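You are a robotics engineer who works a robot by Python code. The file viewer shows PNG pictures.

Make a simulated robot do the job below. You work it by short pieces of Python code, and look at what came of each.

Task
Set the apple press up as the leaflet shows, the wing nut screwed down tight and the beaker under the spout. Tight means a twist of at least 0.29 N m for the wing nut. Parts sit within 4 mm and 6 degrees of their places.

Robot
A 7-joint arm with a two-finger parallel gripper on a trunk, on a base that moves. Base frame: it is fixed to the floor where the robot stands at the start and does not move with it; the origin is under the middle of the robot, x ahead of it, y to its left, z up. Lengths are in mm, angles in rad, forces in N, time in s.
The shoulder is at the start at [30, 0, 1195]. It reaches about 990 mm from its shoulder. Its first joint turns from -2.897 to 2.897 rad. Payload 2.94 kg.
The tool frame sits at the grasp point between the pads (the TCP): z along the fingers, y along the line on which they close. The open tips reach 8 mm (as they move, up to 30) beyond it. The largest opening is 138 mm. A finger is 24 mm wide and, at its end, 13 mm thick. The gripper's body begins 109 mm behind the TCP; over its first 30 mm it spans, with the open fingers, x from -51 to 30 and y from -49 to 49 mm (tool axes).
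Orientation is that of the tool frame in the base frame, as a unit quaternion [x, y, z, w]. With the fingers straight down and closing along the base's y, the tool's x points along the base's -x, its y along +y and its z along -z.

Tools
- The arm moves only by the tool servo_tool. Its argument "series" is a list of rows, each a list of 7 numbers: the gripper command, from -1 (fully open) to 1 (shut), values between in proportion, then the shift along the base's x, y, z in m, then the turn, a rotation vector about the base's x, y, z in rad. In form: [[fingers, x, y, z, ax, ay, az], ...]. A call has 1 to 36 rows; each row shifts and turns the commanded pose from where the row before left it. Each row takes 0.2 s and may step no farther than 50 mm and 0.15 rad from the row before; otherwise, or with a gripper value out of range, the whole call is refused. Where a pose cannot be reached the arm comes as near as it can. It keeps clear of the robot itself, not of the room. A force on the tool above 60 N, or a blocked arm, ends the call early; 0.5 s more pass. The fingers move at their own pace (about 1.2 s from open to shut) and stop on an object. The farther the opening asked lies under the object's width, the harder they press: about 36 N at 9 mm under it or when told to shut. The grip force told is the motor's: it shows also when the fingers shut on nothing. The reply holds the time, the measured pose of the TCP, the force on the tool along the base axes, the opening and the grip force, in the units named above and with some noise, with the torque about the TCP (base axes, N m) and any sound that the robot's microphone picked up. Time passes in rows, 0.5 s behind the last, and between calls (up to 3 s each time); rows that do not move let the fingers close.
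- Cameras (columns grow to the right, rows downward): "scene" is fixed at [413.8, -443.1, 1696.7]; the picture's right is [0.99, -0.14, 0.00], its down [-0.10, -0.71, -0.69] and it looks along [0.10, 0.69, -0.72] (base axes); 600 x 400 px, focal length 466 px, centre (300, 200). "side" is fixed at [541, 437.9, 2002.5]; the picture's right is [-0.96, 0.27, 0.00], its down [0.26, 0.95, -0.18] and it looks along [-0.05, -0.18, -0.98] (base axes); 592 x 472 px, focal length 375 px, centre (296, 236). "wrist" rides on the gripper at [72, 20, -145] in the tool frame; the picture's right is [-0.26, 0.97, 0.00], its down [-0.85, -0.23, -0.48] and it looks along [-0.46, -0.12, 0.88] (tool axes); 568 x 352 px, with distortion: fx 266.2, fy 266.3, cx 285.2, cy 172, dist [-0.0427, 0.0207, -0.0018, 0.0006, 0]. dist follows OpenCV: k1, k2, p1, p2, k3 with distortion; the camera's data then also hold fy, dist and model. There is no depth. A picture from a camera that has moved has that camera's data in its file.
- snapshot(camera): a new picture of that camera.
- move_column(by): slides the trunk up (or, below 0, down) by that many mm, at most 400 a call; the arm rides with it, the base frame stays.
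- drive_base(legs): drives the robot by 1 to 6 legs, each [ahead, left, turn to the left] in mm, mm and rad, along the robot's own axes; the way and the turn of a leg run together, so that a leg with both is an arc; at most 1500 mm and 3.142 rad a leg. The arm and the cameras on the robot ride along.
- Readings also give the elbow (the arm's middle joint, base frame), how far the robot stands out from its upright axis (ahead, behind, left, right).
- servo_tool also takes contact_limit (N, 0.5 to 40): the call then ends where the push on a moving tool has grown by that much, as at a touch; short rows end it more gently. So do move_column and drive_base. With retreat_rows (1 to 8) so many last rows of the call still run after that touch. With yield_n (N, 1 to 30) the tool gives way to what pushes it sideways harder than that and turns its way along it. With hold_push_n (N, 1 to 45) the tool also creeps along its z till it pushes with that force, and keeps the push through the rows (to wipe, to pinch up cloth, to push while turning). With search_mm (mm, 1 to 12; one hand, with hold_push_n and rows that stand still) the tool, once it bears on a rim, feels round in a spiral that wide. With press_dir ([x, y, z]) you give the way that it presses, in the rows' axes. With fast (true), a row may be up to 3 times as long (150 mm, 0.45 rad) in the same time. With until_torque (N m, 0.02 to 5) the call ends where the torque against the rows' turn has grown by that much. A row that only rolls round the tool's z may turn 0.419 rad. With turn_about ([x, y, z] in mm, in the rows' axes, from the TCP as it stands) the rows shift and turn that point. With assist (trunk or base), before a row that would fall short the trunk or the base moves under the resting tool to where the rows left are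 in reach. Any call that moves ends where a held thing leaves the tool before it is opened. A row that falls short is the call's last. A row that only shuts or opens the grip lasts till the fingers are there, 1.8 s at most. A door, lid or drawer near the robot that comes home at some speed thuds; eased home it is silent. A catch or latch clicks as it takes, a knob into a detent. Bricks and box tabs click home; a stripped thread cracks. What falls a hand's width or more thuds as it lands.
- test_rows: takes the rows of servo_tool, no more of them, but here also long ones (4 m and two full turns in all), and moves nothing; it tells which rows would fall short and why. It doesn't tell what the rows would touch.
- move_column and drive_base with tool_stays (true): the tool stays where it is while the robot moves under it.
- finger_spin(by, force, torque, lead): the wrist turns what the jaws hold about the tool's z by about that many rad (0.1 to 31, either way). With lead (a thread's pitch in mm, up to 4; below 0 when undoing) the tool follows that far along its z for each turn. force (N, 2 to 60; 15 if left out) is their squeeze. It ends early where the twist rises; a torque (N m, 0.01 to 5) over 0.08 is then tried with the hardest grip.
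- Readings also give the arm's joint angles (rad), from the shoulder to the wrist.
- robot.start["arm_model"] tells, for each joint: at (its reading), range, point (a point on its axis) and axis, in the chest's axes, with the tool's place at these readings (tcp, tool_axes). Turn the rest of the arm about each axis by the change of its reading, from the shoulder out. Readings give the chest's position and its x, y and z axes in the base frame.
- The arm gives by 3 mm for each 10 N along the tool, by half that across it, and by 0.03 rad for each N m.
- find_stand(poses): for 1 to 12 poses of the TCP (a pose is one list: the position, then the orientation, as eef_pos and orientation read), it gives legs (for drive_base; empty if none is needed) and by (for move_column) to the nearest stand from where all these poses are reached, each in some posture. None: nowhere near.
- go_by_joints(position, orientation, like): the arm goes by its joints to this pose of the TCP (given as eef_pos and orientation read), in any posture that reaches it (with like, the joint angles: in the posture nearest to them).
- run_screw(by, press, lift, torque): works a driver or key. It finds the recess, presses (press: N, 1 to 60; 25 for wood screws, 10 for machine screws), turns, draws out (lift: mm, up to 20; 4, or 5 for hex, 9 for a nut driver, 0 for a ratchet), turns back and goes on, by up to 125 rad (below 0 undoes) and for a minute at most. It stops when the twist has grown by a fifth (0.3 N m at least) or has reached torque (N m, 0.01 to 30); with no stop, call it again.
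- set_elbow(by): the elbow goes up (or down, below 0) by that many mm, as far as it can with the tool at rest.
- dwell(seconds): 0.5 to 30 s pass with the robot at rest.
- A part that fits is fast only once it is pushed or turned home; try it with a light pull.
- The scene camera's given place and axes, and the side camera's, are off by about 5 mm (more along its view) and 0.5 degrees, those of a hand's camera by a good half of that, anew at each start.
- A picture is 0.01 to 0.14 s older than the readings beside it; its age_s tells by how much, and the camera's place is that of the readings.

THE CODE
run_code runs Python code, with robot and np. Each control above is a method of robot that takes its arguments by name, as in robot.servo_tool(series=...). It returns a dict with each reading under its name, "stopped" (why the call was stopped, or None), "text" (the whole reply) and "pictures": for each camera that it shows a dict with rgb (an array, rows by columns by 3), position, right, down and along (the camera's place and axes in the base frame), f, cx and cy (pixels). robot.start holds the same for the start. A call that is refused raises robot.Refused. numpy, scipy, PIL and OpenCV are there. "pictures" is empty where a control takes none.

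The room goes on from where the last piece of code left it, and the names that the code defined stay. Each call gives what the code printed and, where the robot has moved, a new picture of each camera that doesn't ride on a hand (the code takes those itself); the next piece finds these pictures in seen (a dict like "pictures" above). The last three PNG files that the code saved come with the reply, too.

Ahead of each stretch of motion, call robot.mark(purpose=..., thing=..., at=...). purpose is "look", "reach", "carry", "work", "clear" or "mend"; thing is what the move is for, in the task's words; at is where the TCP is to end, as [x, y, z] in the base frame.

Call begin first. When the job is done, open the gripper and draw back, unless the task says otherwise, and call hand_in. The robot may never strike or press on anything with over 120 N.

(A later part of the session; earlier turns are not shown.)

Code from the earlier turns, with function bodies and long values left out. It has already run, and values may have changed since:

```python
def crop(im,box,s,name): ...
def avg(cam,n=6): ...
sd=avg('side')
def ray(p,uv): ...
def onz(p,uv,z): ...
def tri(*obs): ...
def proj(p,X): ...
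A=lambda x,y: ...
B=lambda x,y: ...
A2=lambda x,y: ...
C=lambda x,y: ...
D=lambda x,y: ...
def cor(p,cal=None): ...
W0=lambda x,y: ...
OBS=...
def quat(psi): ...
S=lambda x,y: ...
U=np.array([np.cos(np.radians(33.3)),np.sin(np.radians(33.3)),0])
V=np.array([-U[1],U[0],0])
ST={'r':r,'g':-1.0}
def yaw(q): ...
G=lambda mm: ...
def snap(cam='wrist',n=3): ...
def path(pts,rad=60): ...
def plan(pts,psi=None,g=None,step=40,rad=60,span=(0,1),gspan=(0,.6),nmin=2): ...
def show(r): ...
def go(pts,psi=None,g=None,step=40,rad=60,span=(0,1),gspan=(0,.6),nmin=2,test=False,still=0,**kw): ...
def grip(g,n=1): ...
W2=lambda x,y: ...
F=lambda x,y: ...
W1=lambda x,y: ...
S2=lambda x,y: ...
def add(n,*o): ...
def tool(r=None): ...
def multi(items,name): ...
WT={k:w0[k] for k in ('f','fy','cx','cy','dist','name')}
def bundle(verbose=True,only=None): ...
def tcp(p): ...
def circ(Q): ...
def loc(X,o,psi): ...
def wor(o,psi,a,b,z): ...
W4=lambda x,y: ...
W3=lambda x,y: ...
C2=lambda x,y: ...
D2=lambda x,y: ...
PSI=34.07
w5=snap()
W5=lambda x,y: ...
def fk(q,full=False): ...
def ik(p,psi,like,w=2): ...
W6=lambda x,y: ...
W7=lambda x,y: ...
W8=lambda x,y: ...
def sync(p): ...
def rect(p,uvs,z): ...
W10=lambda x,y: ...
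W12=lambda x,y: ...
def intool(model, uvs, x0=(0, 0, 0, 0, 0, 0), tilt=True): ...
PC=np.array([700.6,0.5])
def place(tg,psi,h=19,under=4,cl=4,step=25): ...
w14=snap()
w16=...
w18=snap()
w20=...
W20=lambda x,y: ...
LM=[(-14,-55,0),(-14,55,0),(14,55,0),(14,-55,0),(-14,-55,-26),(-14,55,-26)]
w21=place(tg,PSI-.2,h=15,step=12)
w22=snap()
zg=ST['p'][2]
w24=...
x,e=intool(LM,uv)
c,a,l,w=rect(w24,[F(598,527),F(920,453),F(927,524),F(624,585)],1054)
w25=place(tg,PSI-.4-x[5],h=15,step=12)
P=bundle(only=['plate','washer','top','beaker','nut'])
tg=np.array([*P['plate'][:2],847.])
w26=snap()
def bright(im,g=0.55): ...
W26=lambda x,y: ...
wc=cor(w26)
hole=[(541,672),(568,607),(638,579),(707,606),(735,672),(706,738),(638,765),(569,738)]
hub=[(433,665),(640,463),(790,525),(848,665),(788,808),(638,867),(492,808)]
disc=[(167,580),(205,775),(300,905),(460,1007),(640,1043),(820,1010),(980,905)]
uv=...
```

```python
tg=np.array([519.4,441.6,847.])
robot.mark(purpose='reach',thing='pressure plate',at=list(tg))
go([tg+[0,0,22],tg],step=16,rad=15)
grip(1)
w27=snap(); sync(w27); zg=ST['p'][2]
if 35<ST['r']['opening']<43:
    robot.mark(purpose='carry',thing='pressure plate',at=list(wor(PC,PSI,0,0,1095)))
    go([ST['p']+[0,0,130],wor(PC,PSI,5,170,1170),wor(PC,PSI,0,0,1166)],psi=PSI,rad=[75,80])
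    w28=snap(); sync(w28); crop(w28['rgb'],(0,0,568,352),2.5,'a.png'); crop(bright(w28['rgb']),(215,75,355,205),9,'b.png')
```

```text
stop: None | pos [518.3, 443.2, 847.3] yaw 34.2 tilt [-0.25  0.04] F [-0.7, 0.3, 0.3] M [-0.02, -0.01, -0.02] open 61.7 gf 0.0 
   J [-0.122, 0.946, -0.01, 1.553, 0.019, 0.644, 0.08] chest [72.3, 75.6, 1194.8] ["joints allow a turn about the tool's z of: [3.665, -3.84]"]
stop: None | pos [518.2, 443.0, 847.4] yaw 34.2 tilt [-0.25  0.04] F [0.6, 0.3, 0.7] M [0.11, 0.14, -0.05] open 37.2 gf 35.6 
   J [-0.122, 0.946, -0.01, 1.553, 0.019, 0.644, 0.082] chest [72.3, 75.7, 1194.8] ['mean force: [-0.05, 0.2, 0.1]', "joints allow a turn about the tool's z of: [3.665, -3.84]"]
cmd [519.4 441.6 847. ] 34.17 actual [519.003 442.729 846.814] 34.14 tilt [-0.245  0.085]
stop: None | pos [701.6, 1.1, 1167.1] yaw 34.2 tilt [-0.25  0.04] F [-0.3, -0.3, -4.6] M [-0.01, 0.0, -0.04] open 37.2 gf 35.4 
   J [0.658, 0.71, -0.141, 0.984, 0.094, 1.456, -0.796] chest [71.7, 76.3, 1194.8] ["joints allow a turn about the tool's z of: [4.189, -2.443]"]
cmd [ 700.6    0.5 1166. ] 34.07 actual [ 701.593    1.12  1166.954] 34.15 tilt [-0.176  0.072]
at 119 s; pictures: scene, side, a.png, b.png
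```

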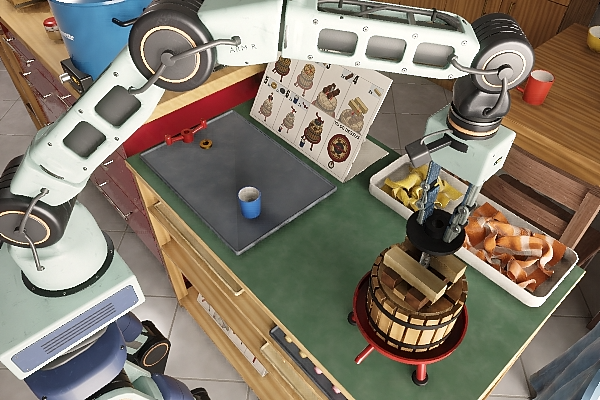

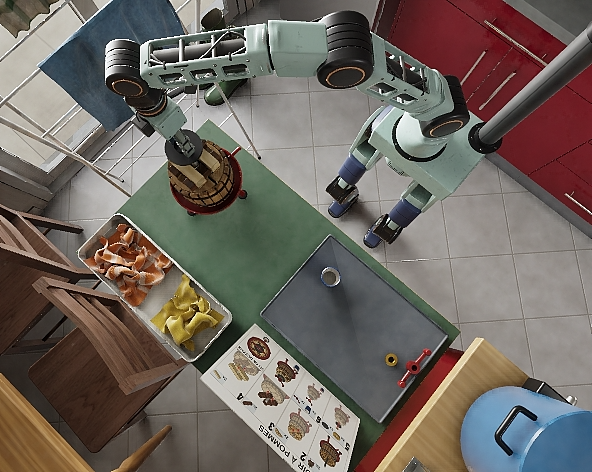

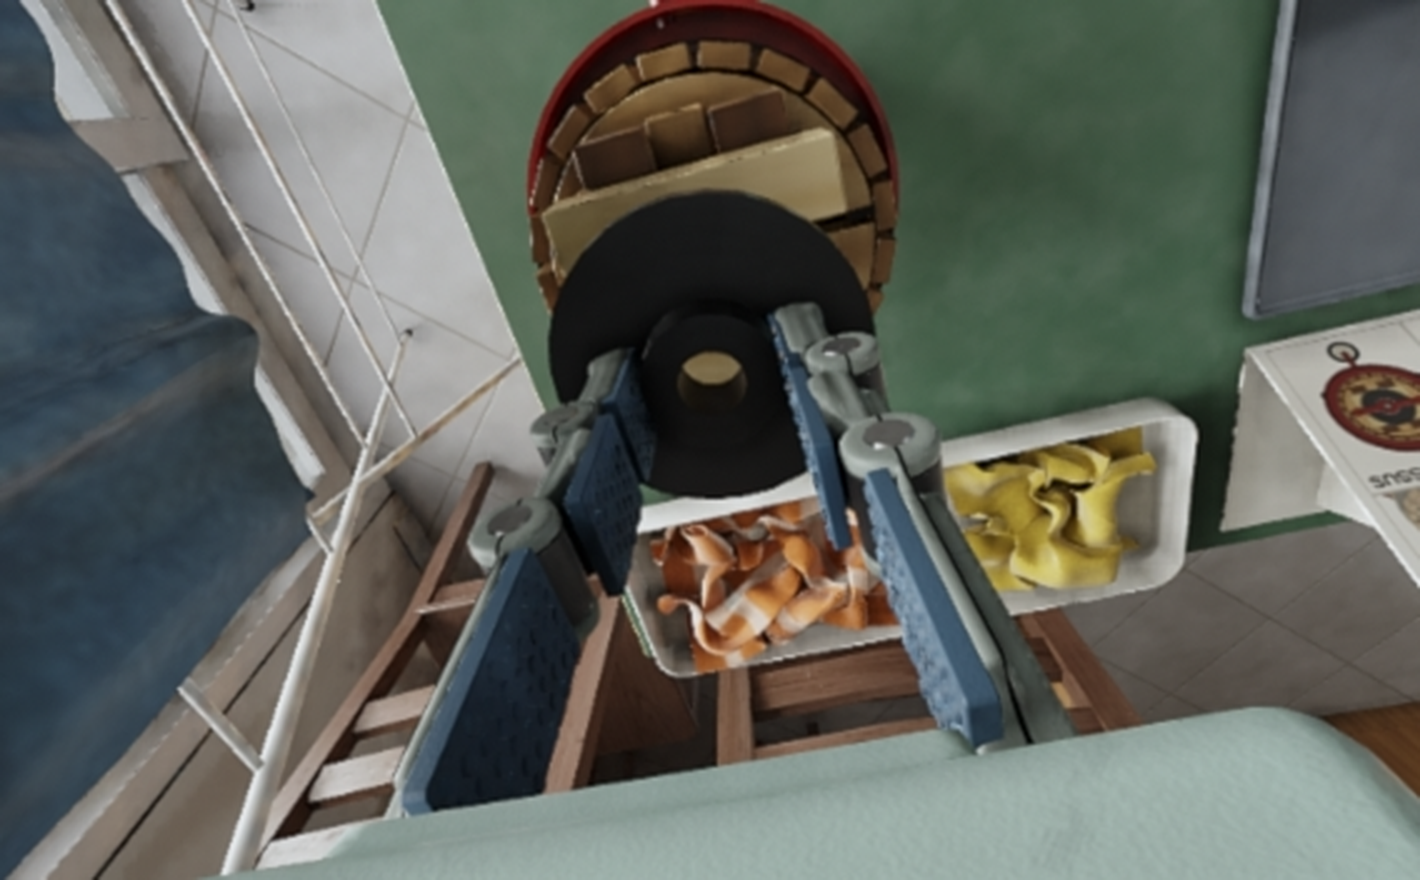

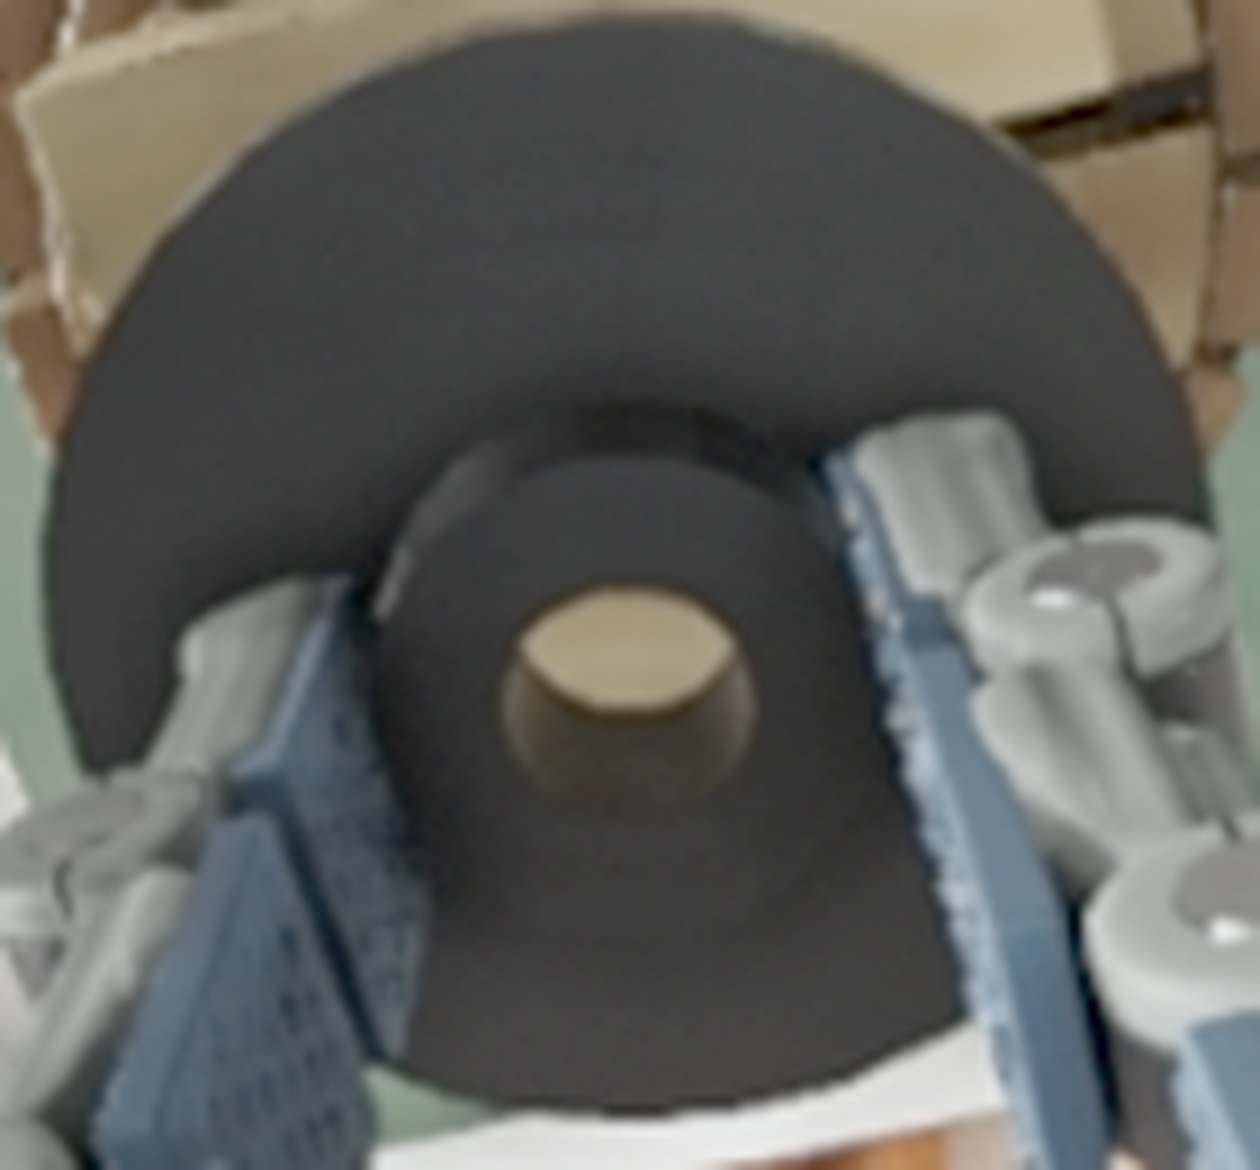

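```python
W28=lambda x,y:(215+x/9,75+y/9)
def tl(uv,depth):
    o,d=ray(cor(WT),uv); X=o+d*(depth-o[2])/d[2]; return np.array([-X[0],X[1],-X[2]])
top=[(500,705),(517,645),(560,603),(630,584),(700,605),(742,648),(759,705),(738,772),(520,772)]
bot=[(522,650),(560,693),(630,716),(700,694),(737,655)]
for d in (16.5,17.8,19): print('top',d,circ([tl(W28(*k),d) for k in top]))
for d in (39,40.5,42): print('bot',d,circ([tl(W28(*k),d) for k in bot]))
for d in (31.5,32.8,34): print('disc',d,circ([tl(W28(*k),d) for k in [(41,560),(55,690),(82,765),(400,1070),(520,1103),(640,1116),(800,1092),(960,1020)]]))
print('near bottom',circ([tl(W28(*k),40.5) for k in [(100,345),(200,188),(400,50),(640,8),(850,48),(1040,168),(1150,320)]]))
c,a,l,w=rect(w28,[F(542,215),F(835,135),F(847,210),F(563,285)],1054); print(loc(c,PC,PSI),a,l,w)
print(loc(ST['p'],PC,PSI))
```

```text
top 16.5 (array([-1.272,  0.243,  9.446]), np.float64(0.12483901918034057))
top 17.8 (array([-0.705,  0.088,  9.524]), np.float64(0.12586336236930507))
top 19 (array([-0.181, -0.055,  9.595]), np.float64(0.1268089236158101))
bot 39 (array([-0.092,  0.018,  9.647]), np.float64(0.06010304319956461))
bot 40.5 (array([ 0.491, -0.14 ,  9.727]), np.float64(0.060601324903915454))
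bot 42 (array([ 1.074, -0.299,  9.807]), np.float64(0.06109959678397914))
disc 31.5 (array([-1.566,  0.403, 45.802]), np.float64(0.16757870656671514))
disc 32.8 (array([-1.05 ,  0.262, 46.145]), np.float64(0.16883476588792234))
disc 34 (array([-0.574,  0.132, 46.462]), np.float64(0.1699942861078938))
near bottom (array([ 0.168, -0.127, 46.436]), np.float64(0.12452428007458849))
[-27.314   0.198] 123.61058824528217 111.01077319200955 26.754750312599878
[ 1.17  -0.043]
at 119 s; pictures: none, as the robot has not moved
```

```python
tg=wor(PC,PSI,-0.3,0,zg+247.6)
robot.mark(purpose='carry',thing='pressure plate',at=list(tg))
go([tg+[0,0,65],tg+[0,0,-4]],psi=PSI,step=4.5,rad=2,contact_limit=5)
w29=snap(); sync(w29); print('end',loc(ST['p'],tg,PSI),ST['p'][2]-tg[2]); crop(bright(w29['rgb'],.75),(130,20,430,260),4.5,'a.png')
```

```text
stop: stopped in row 19: the force on the tool changed by as much as was asked; the commanded pose now lies on the row's line, as far along as the tool got | pos [699.7, -1.4, 1096.5] yaw 34.2 tilt [-0.25  0.04] F [-0.6, -0.2, -3.7] M [-0.04, 0.01, 0.0] open 37.2 gf 34.9 
   J [0.656, 0.737, -0.136, 1.14, 0.096, 1.274, -0.805] chest [71.6, 76.2, 1194.8] ["joints allow a turn about the tool's z of: [4.189, -2.443]", "stopped in row 19: the force on the tool changed by as much as was asked; the commanded pose now lies on the row's line, as far along as the tool got"]
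cmd [ 699.7   -1.4 1096.5] 34.19 actual [ 700.494   -1.583 1096.251] 34.18 tilt [-0.121  0.119]
end [-0.955 -1.666] 1.8367010732436029
at 123 s; pictures: scene, side, a.png
```

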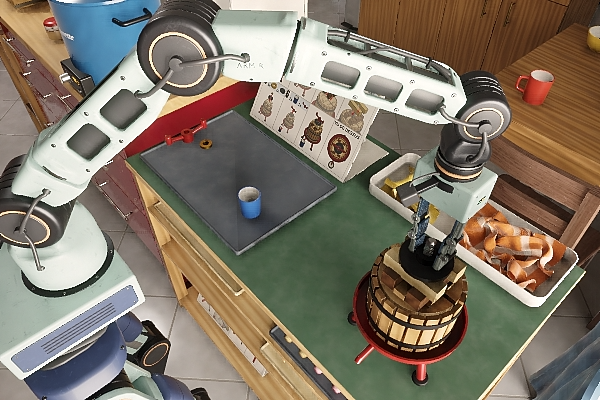

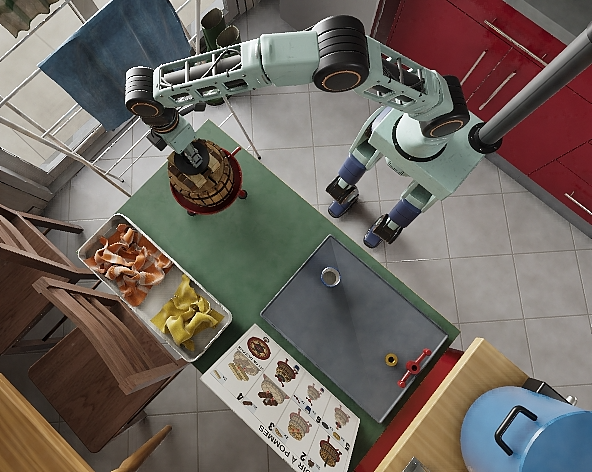

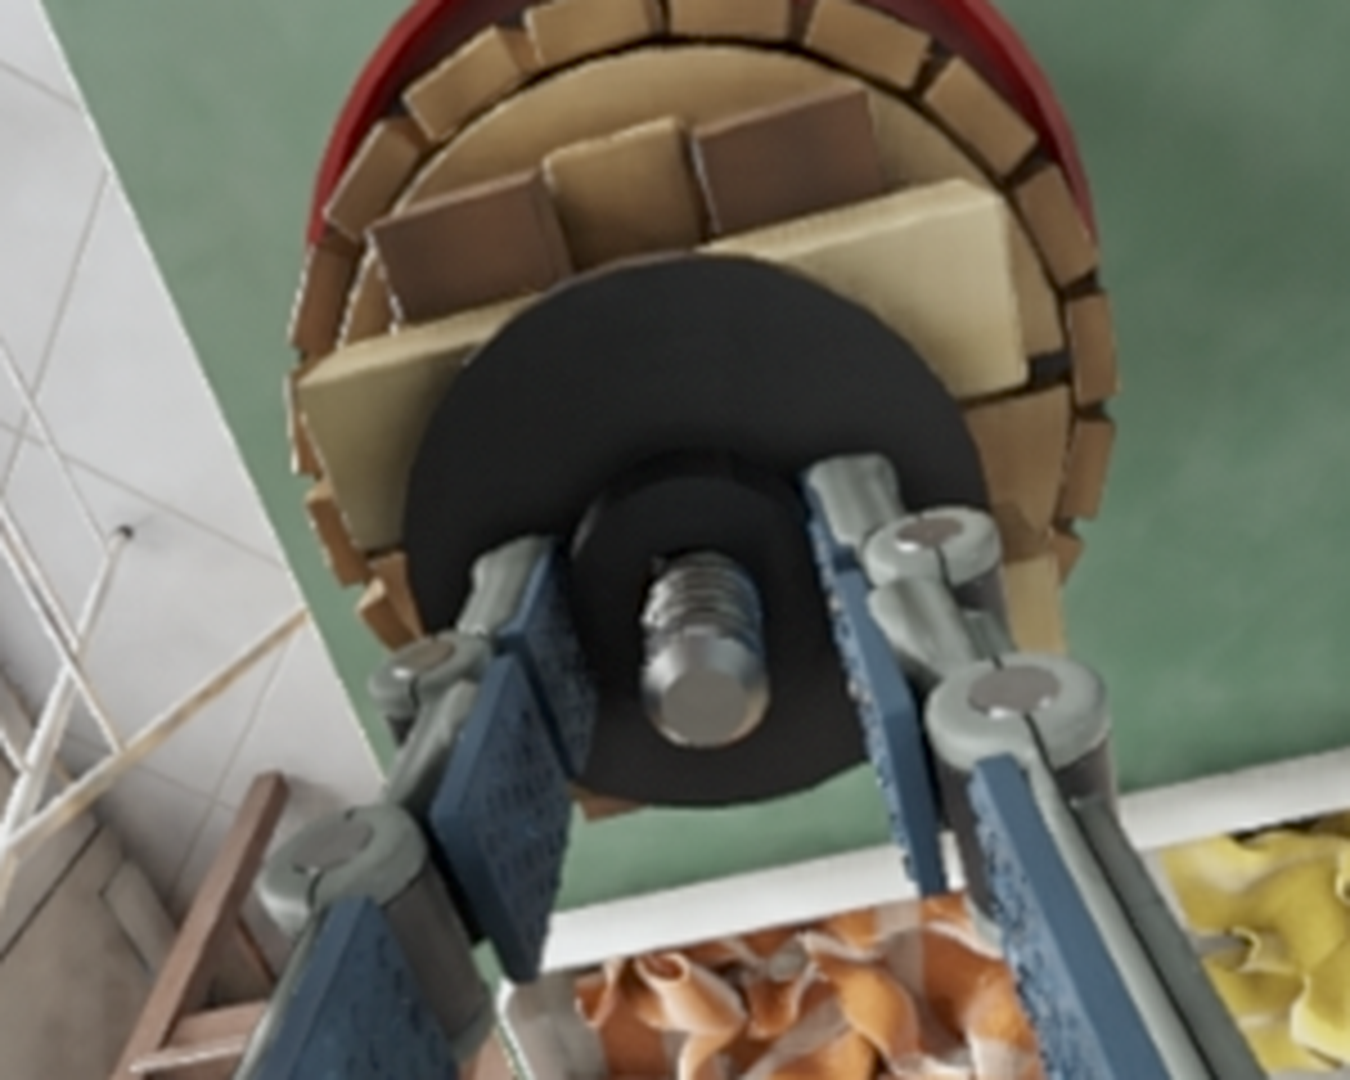

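```python
print('rod in tool',tl(W5(703,705),ST['p'][2]-1107.7))
go([ST['p']+0.3*U+0.7*V+[0,0,-1.2]],nmin=1,still=2)
q=snap(); sync(q)
```

```text
rod in tool [ 0.389  0.641 11.449]
stop: None | pos [698.9, -0.6, 1095.8] yaw 34.2 tilt [ 0.03 -0.11] F [1.0, -1.7, -0.2] M [-0.05, -0.04, -0.04] open 37.2 gf 34.7 
   J [0.653, 0.733, -0.136, 1.148, 0.096, 1.267, -0.803] chest [71.4, 76.1, 1194.9] ['mean force: [0.52, -0.83, -1.22]', "joints allow a turn about the tool's z of: [4.189, -2.443]"]
cmd [ 700.36    -0.833 1095.051] 34.18 actual [ 699.517    0.031 1095.593] 34.13 tilt [-0.081 -0.063]
at 124 s; pictures: scene, side
```

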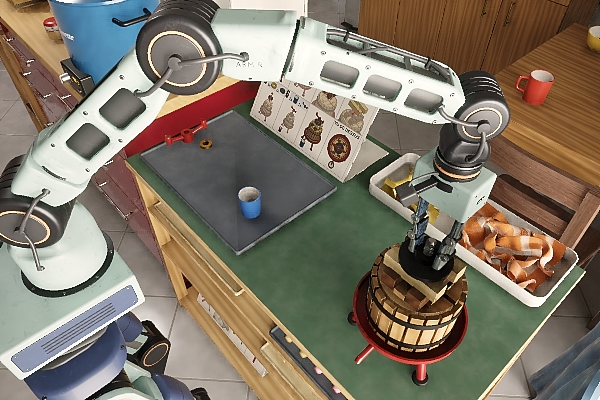

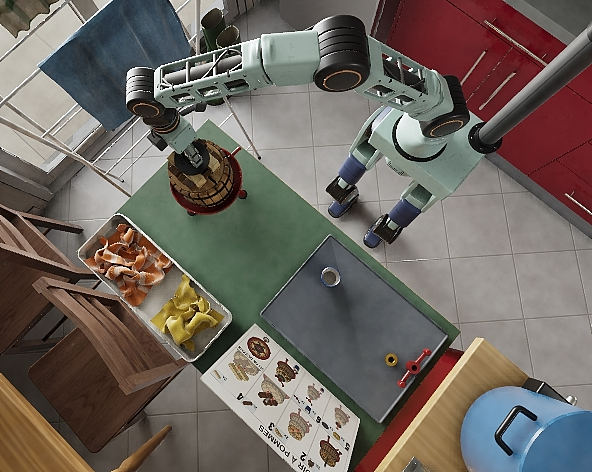

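```python
ZPL=ST['p'][2]-zg+829
print('hub top',ZPL,'knobs',onz(cor(sd),B(1036,733),850),onz(cor(sd),B(879,925),850))
robot.mark(purpose='clear',thing='pressure plate',at=list(ST['p']+[0,0,70]))
grip(G(58))
tg=np.array([*P['washer'][:2],837.5])
robot.mark(purpose='reach',thing='brass washer',at=list(tg))
go([wor(PC,PSI,-1,0,1172),wor(PC,PSI,10,200,1160),tg+[0,0,150],tg+[0,0,50]],psi=0,span=(.3,.9),rad=[28,100,70])
w30=snap(); sync(w30); crop(w30['rgb'],(0,0,568,352),2.5,'a.png')
crop(w30['rgb'],(245,75,325,155),14,'b.png')
```

```text
hub top 1077.7789159315403 knobs [199.076 668.182 850.   ] [300.875 732.544 850.   ]
stop: None | pos [698.8, -0.8, 1093.9] yaw 34.2 tilt [ 0.03 -0.11] F [-1.3, 0.6, 0.0] M [-0.01, -0.01, 0.02] open 57.7 gf 0.1 
   J [0.653, 0.735, -0.136, 1.148, 0.096, 1.265, -0.803] chest [71.3, 76.3, 1194.8] ['mean force: [0.27, -0.26, -0.15]', "joints allow a turn about the tool's z of: [4.189, -2.443]"]
stop: None | pos [300.2, 666.9, 887.3] yaw -0.3 tilt [ 0.11 -0.23] F [-0.6, 0.0, -0.6] M [-0.01, 0.0, 0.01] open 57.7 gf 0.1 
   J [-0.661, 1.002, -0.012, 1.276, 0.009, 0.866, 1.232] chest [71.3, 76.2, 1194.8] ["joints allow a turn about the tool's z of: [2.269, -4.712]"]
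cmd [300.663 666.716 887.5  ] 0 actual [300.373 666.798 887.213] -0.4 tilt [ 0.199 -0.229]
at 130 s; pictures: scene, side, a.png, b.png
```

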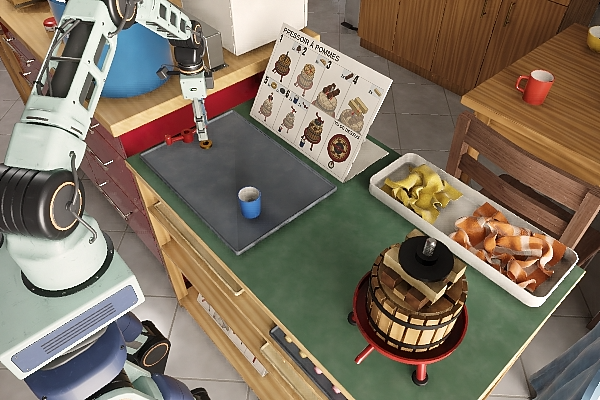

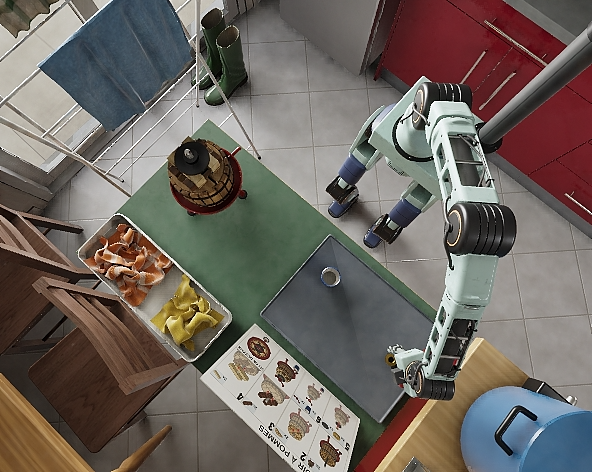

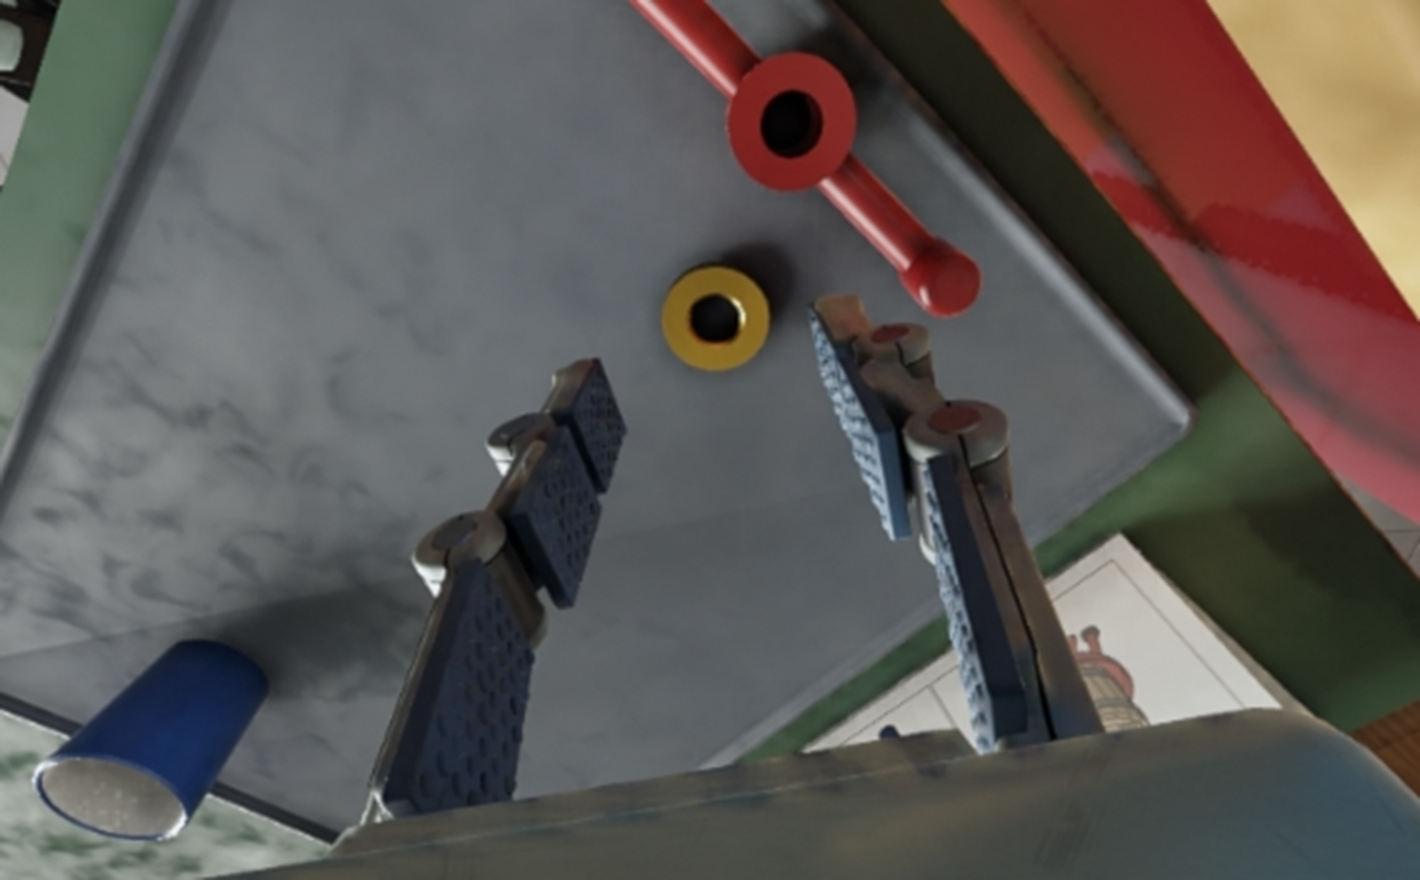

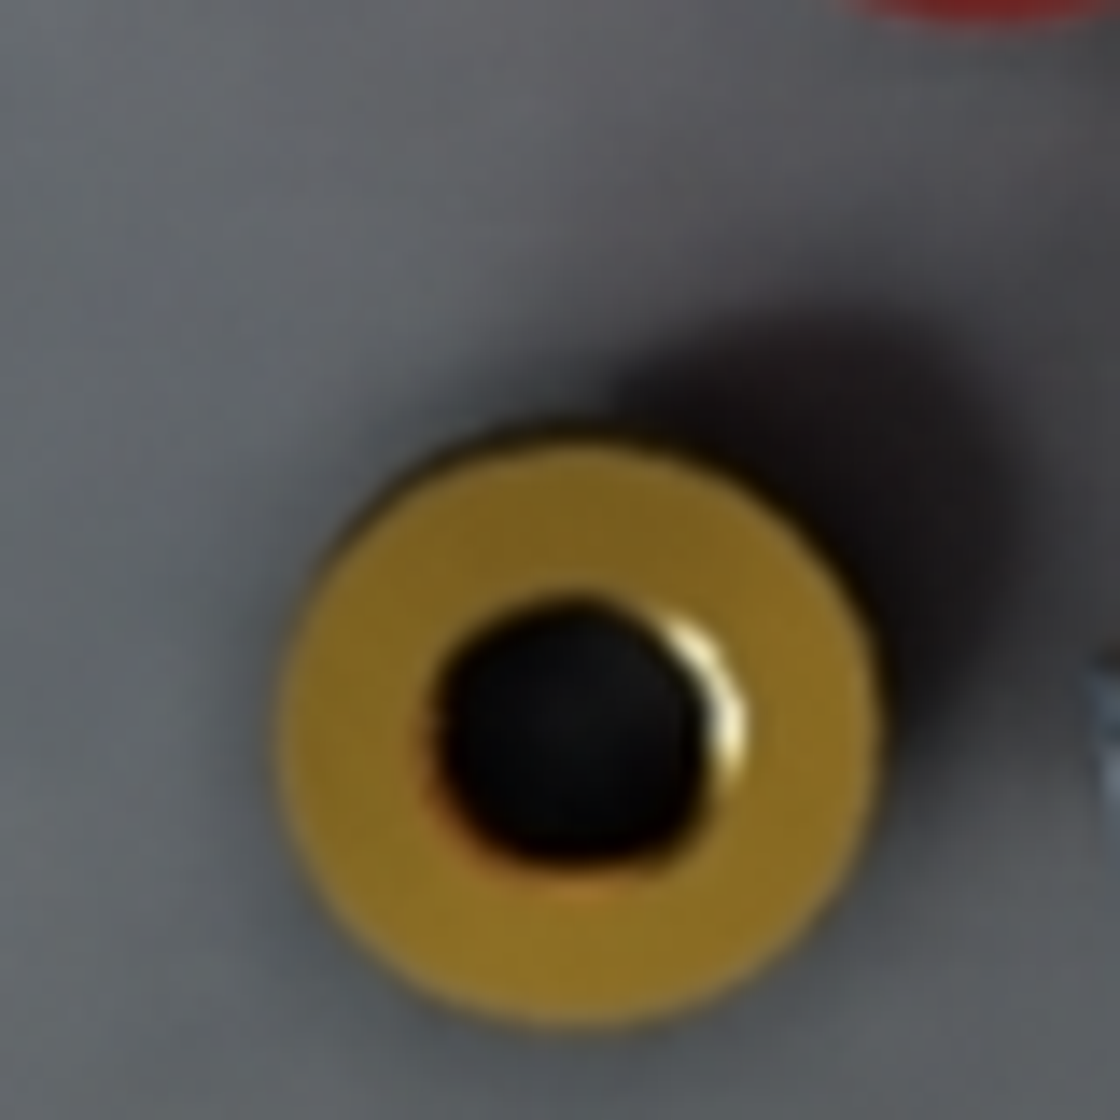

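```python
W30=lambda x,y:(245+x/14,75+y/14)
cc,e=circ([onz(cor(w30),W30(*k),814.5) for k in [(275,735),(360,530),(580,440),(795,522),(886,735),(800,945),(580,1033),(362,945)]]); print(cc,e)
tg=np.array([cc[0],cc[1],837.8])
robot.mark(purpose='reach',thing='brass washer',at=list(tg))
go([tg+[0,0,22],tg],g=G(52),step=14,rad=15)
q=snap(n=1); sync(q)
if ST['p'][2]>839 or ST['p'][2]<836.2:
    go([tg],nmin=1); sync(snap(n=1))
grip(1)
w31=snap(); sync(w31); zg=ST['p'][2]; crop(w31['rgb'],(0,0,568,352),2.5,'a.png')
s=snap('scene'); crop(s['rgb'],(160,105,240,165),14,'b.png')
```

```text
[301.901 667.255  18.533] 0.20073817666212435
stop: None | pos [301.4, 668.4, 838.1] yaw -0.3 tilt [ 0.11 -0.23] F [0.2, -0.1, -0.5] M [-0.02, 0.01, 0.01] open 52.3 gf 0.0 
   J [-0.661, 1.098, -0.014, 1.243, 0.012, 0.805, 1.23] chest [71.3, 76.4, 1194.8] ["joints allow a turn about the tool's z of: [2.269, -4.712]"]
cmd [301.901 667.255 837.8  ] -0.4 actual [302.175 667.763 837.961] -0.38 tilt [ 0.039 -0.194]
stop: None | pos [301.3, 668.1, 838.1] yaw -0.3 tilt [ 0.11 -0.23] F [0.3, -0.8, 0.9] M [-0.03, 0.02, -0.01] open 33.8 gf 35.7 
   J [-0.661, 1.098, -0.014, 1.243, 0.012, 0.805, 1.23] chest [71.3, 76.3, 1194.8] ['mean force: [-0.27, -0.12, 0.53]', "joints allow a turn about the tool's z of: [2.269, -4.712]"]
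cmd [302.175 667.763 837.961] -0.38 actual [302.083 667.488 837.969] -0.38 tilt [ 0.044 -0.212]
at 133 s; pictures: scene, side, a.png, b.png
```

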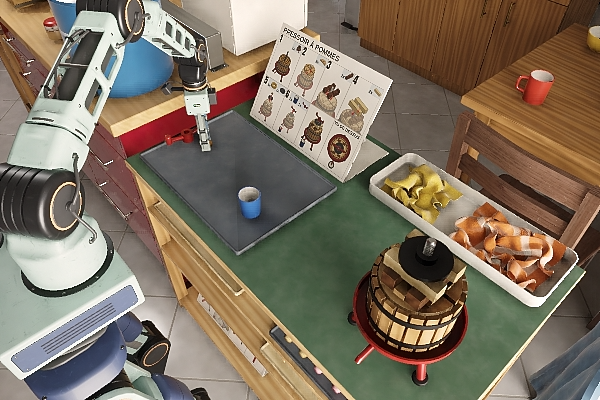

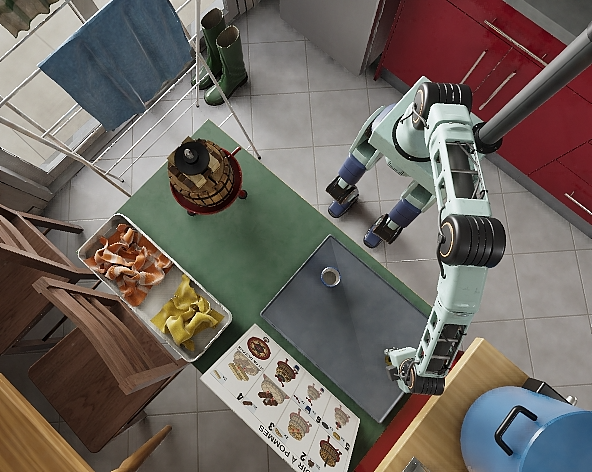

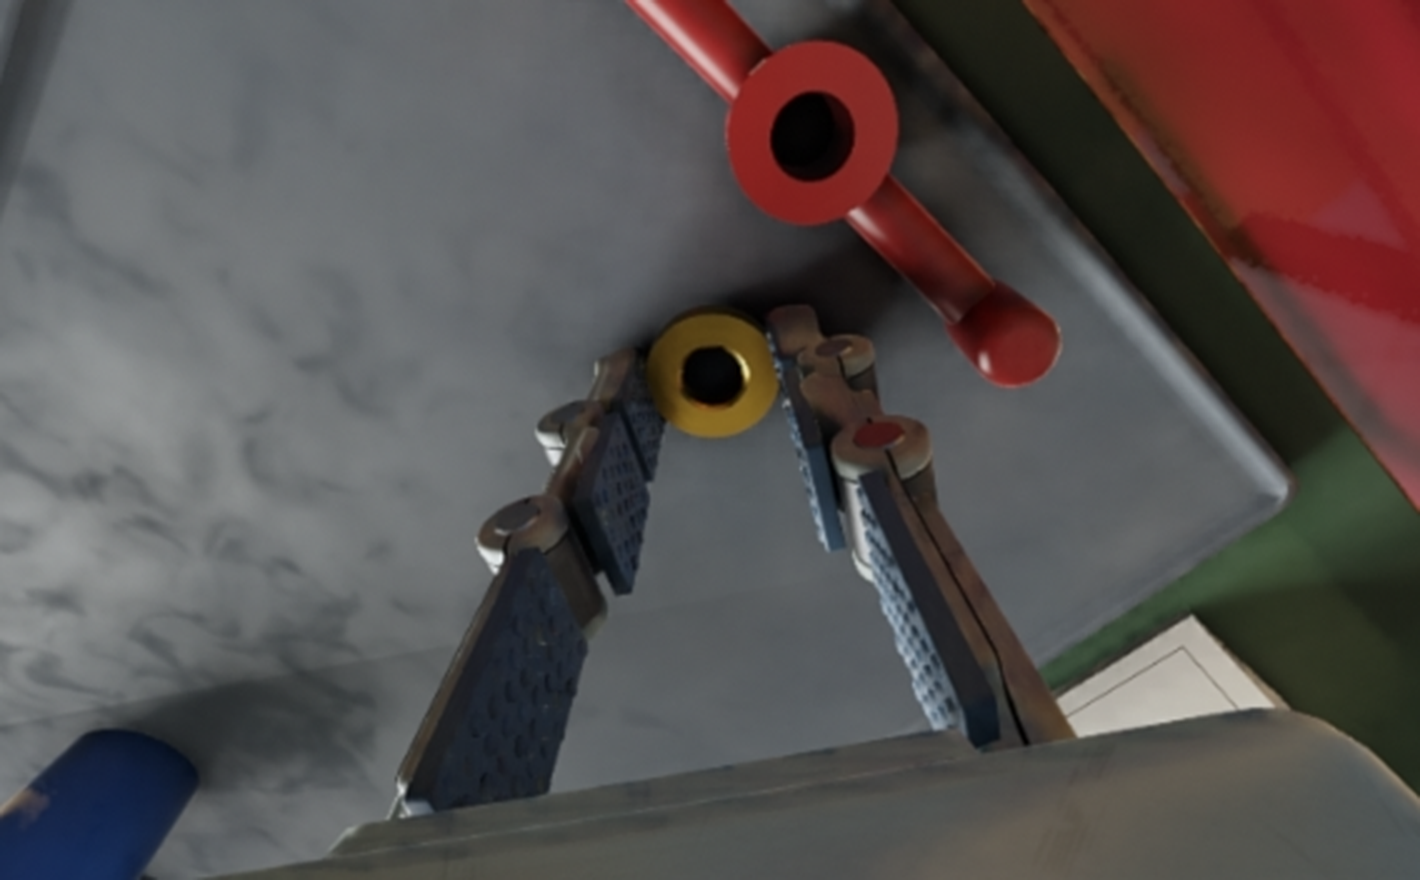

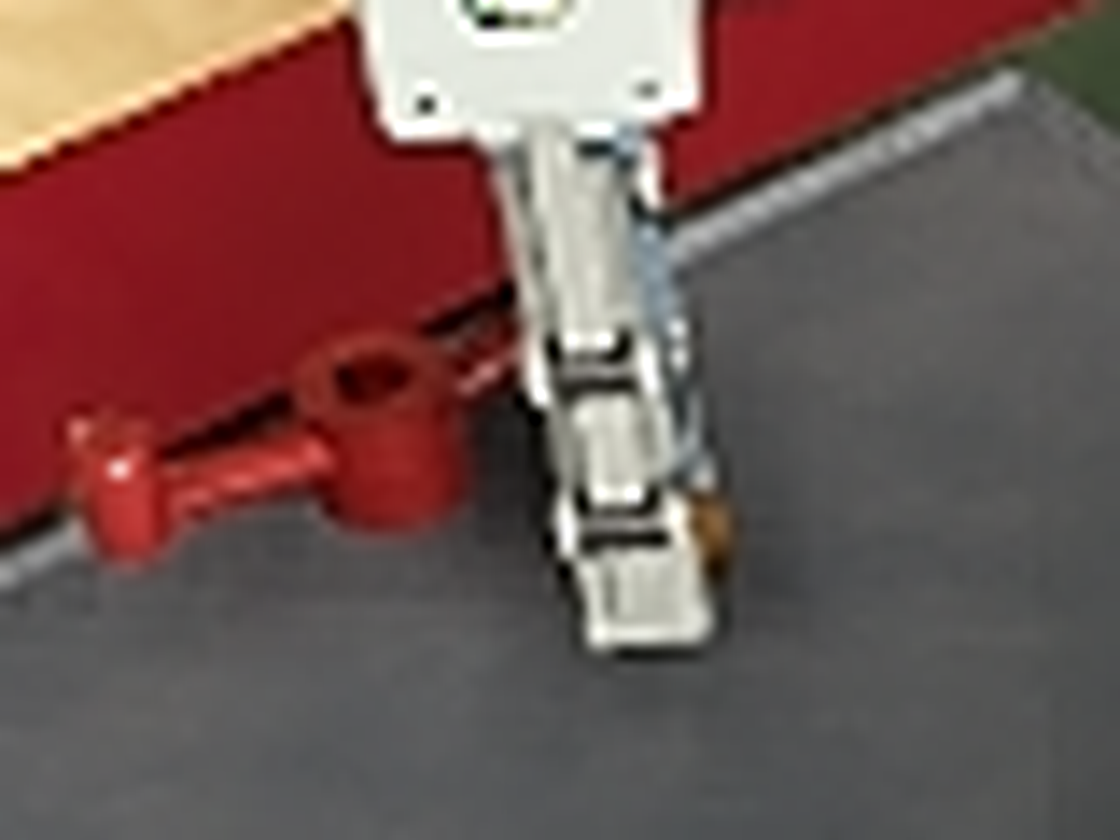

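```python
robot.mark(purpose='carry',thing='brass washer',at=list(wor(PC,PSI,0,0,1109)))
go([ST['p']+[0,0,130],wor(PC,PSI,5,190,1162),wor(PC,PSI,-0.5,0,1156)],psi=PSI,rad=[75,90],span=(.1,.8))
w32=snap(); sync(w32); crop(w32['rgb'],(0,0,568,352),2.5,'a.png'); crop(bright(w32['rgb'],.75),(240,95,330,185),12,'b.png')
```

```text
stop: None | pos [701.0, -1.4, 1156.6] yaw 34.2 tilt [0.22 0.07] F [0.2, -0.4, -1.2] M [0.04, 0.01, 0.02] open 33.8 gf 35.9 
   J [0.656, 0.705, -0.143, 1.026, 0.096, 1.414, -0.803] chest [71.3, 76.3, 1194.8] ["joints allow a turn about the tool's z of: [4.189, -2.443]"]
cmd [ 700.186    0.22  1156.   ] 34.07 actual [ 701.35    -1.294 1155.901] 34.23 tilt [0.136 0.065]
at 138 s; pictures: scene, side, a.png, b.png
```

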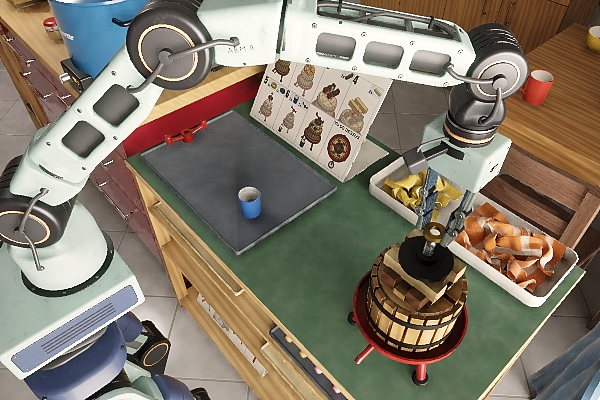

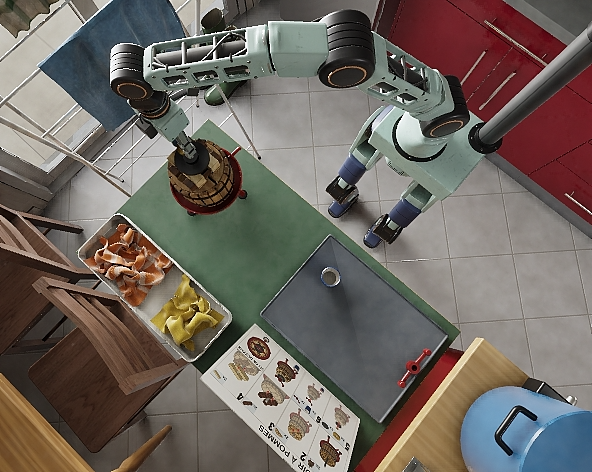

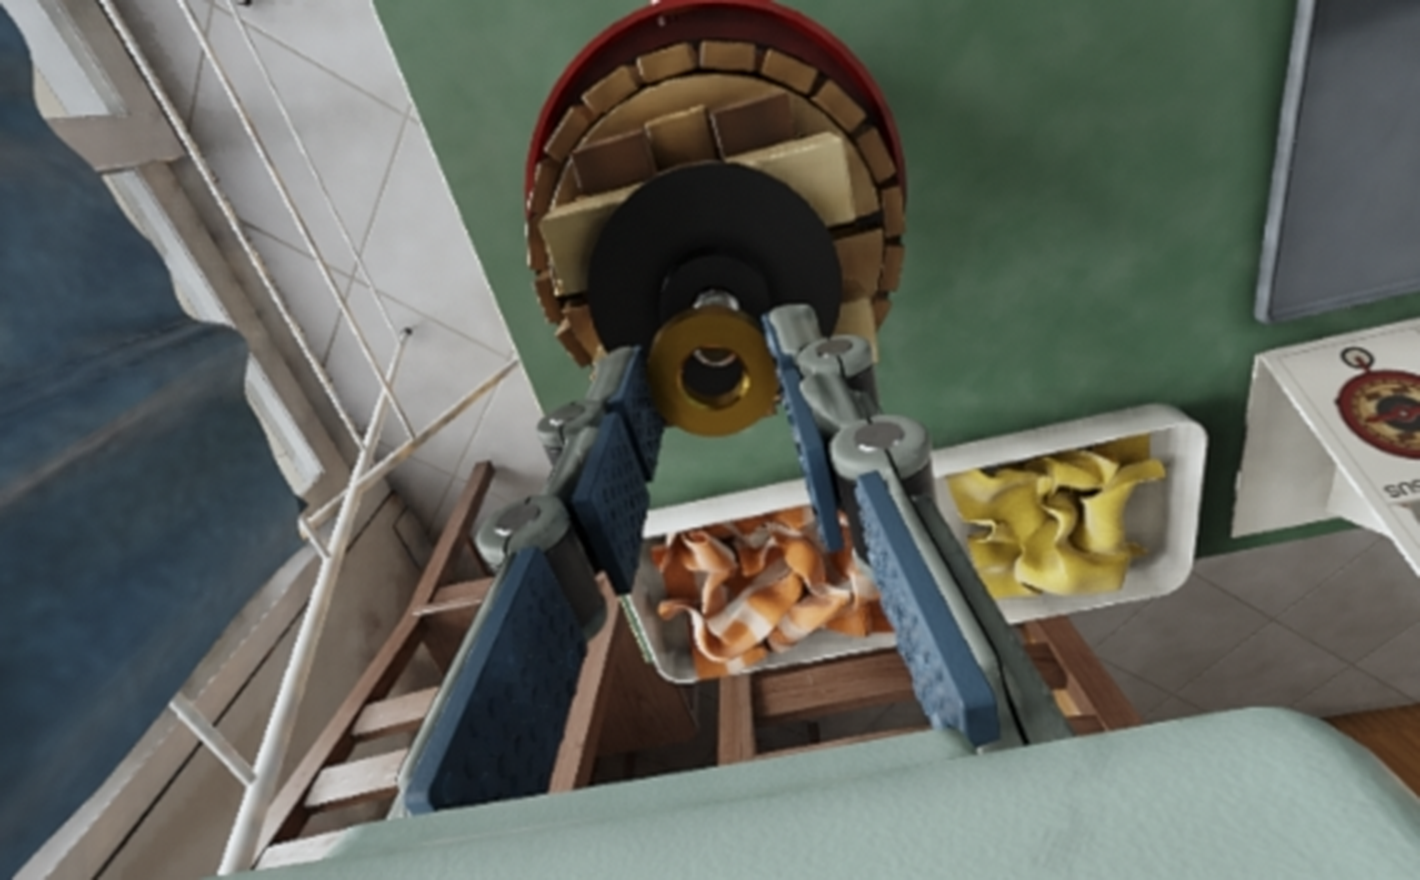

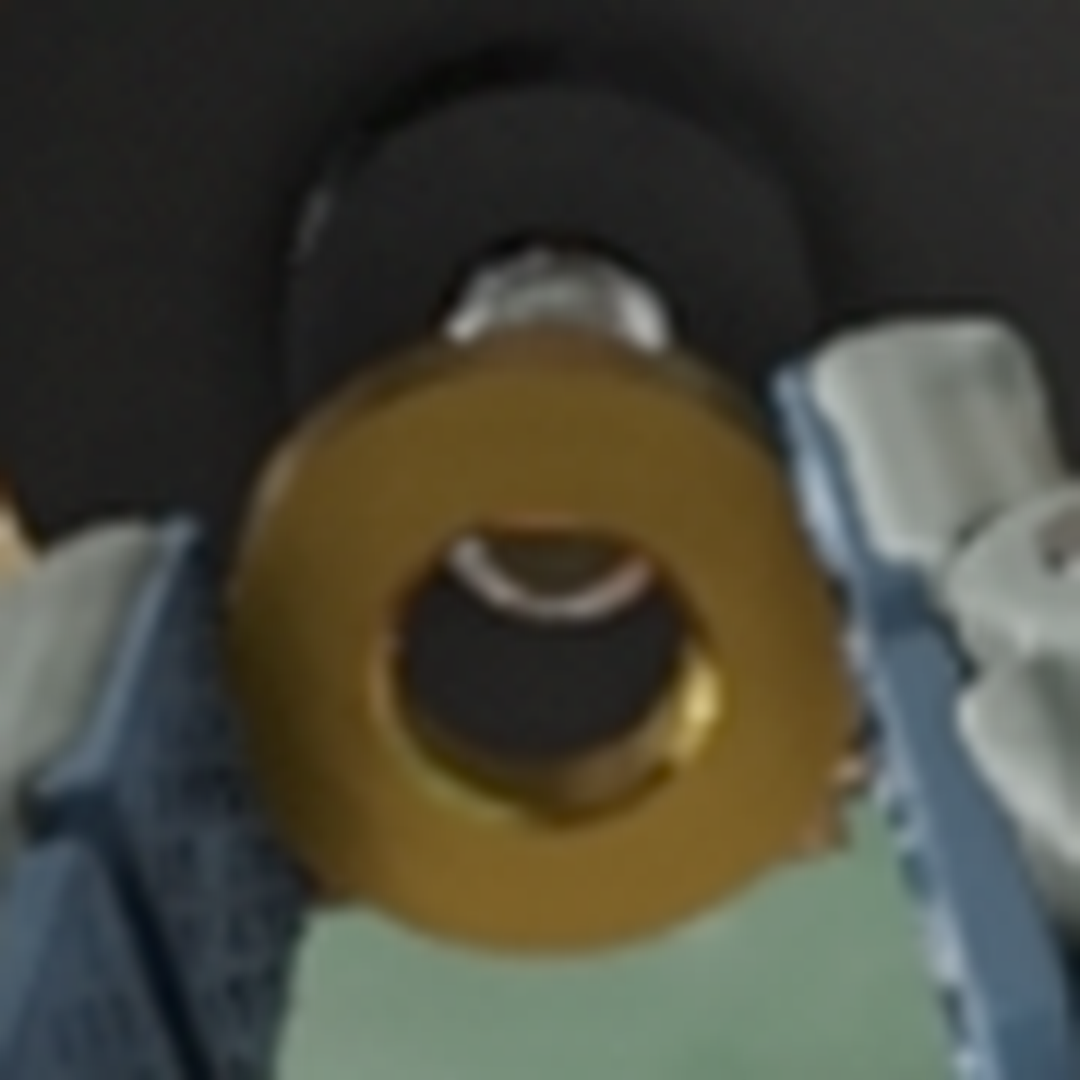

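```python
W32=lambda x,y:(240+x/12,95+y/12)
cw,e=circ([tl(W32(*k),zg-814.5) for k in [(228,660),(262,520),(370,410),(545,362),(720,412),(825,545),(858,690),(755,885),(650,945),(545,962),(400,925)]]); print(cw,e)
d=ST['p'][2]-1107.7; far=tl(W32(556,598),d); dirn=np.array([72.3,-19.55]); dirn/=np.linalg.norm(dirn)
rt=circ([onz(cor(w5),W5(*k),1107.7) for k in [(464,641),(545,567),(626,641),(545,715)]])[0][2]
rod=far[:2]-dirn*rt; print('rod in tool',rod,rt,'by pose',loc(PC,ST['p'],ST['psi']))
print('hub',circ([tl(W32(*k),ST['p'][2]-1077.8) for k in [(282,330),(340,175),(440,103),(550,83),(680,115),(780,205),(815,310)]]))
off=(rod+loc(PC-[.3,.3],ST['p'],ST['psi']))/2-cw[:2]; print('off',off)
tg=wor(ST['p'],ST['psi'],off[0],off[1],zg+1077.8-806.3)
if np.hypot(*off)<3.5:
    robot.mark(purpose='carry',thing='brass washer',at=list(tg))
    go([tg+[0,0,40],tg+[0,0,-4]],step=3.5,rad=2,contact_limit=5)
    w33=snap(); sync(w33); print('end',loc(ST['p'],tg,PSI),ST['p'][2]-tg[2]); crop(bright(w33['rgb'],.75),(200,60,380,220),7,'a.png')
```

```text
[ 0.2    0.017 18.113] 0.5531812587420717
rod in tool [0.488 0.857] 5.366151159567529 by pose [0.389 1.905]
hub (array([-0.904,  0.754, 19.138]), np.float64(0.13276426456410206))
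off [0.03  1.324]
stop: stopped in row 17: the force on the tool changed by as much as was asked; the commanded pose now lies on the row's line, as far along as the tool got | pos [699.5, 1.5, 1108.1] yaw 34.2 tilt [ 0.25 -0.04] F [1.1, -0.2, -0.1] M [0.02, -0.04, -0.01] open 33.8 gf 34.9 
   J [0.651, 0.721, -0.14, 1.133, 0.096, 1.292, -0.803] chest [71.2, 76.3, 1194.8] ["joints allow a turn about the tool's z of: [4.189, -2.443]", "stopped in row 17: the force on the tool changed by as much as was asked; the commanded pose now lies on the row's line, as far along as the tool got"]
cmd [ 699.5    1.5 1108.1] 34.19 actual [ 700.124    1.748 1108.24 ] 34.22 tilt [0.193 0.063]
end [0.662 1.882] -1.2291891566057984
at 142 s; pictures: scene, side, a.png
```

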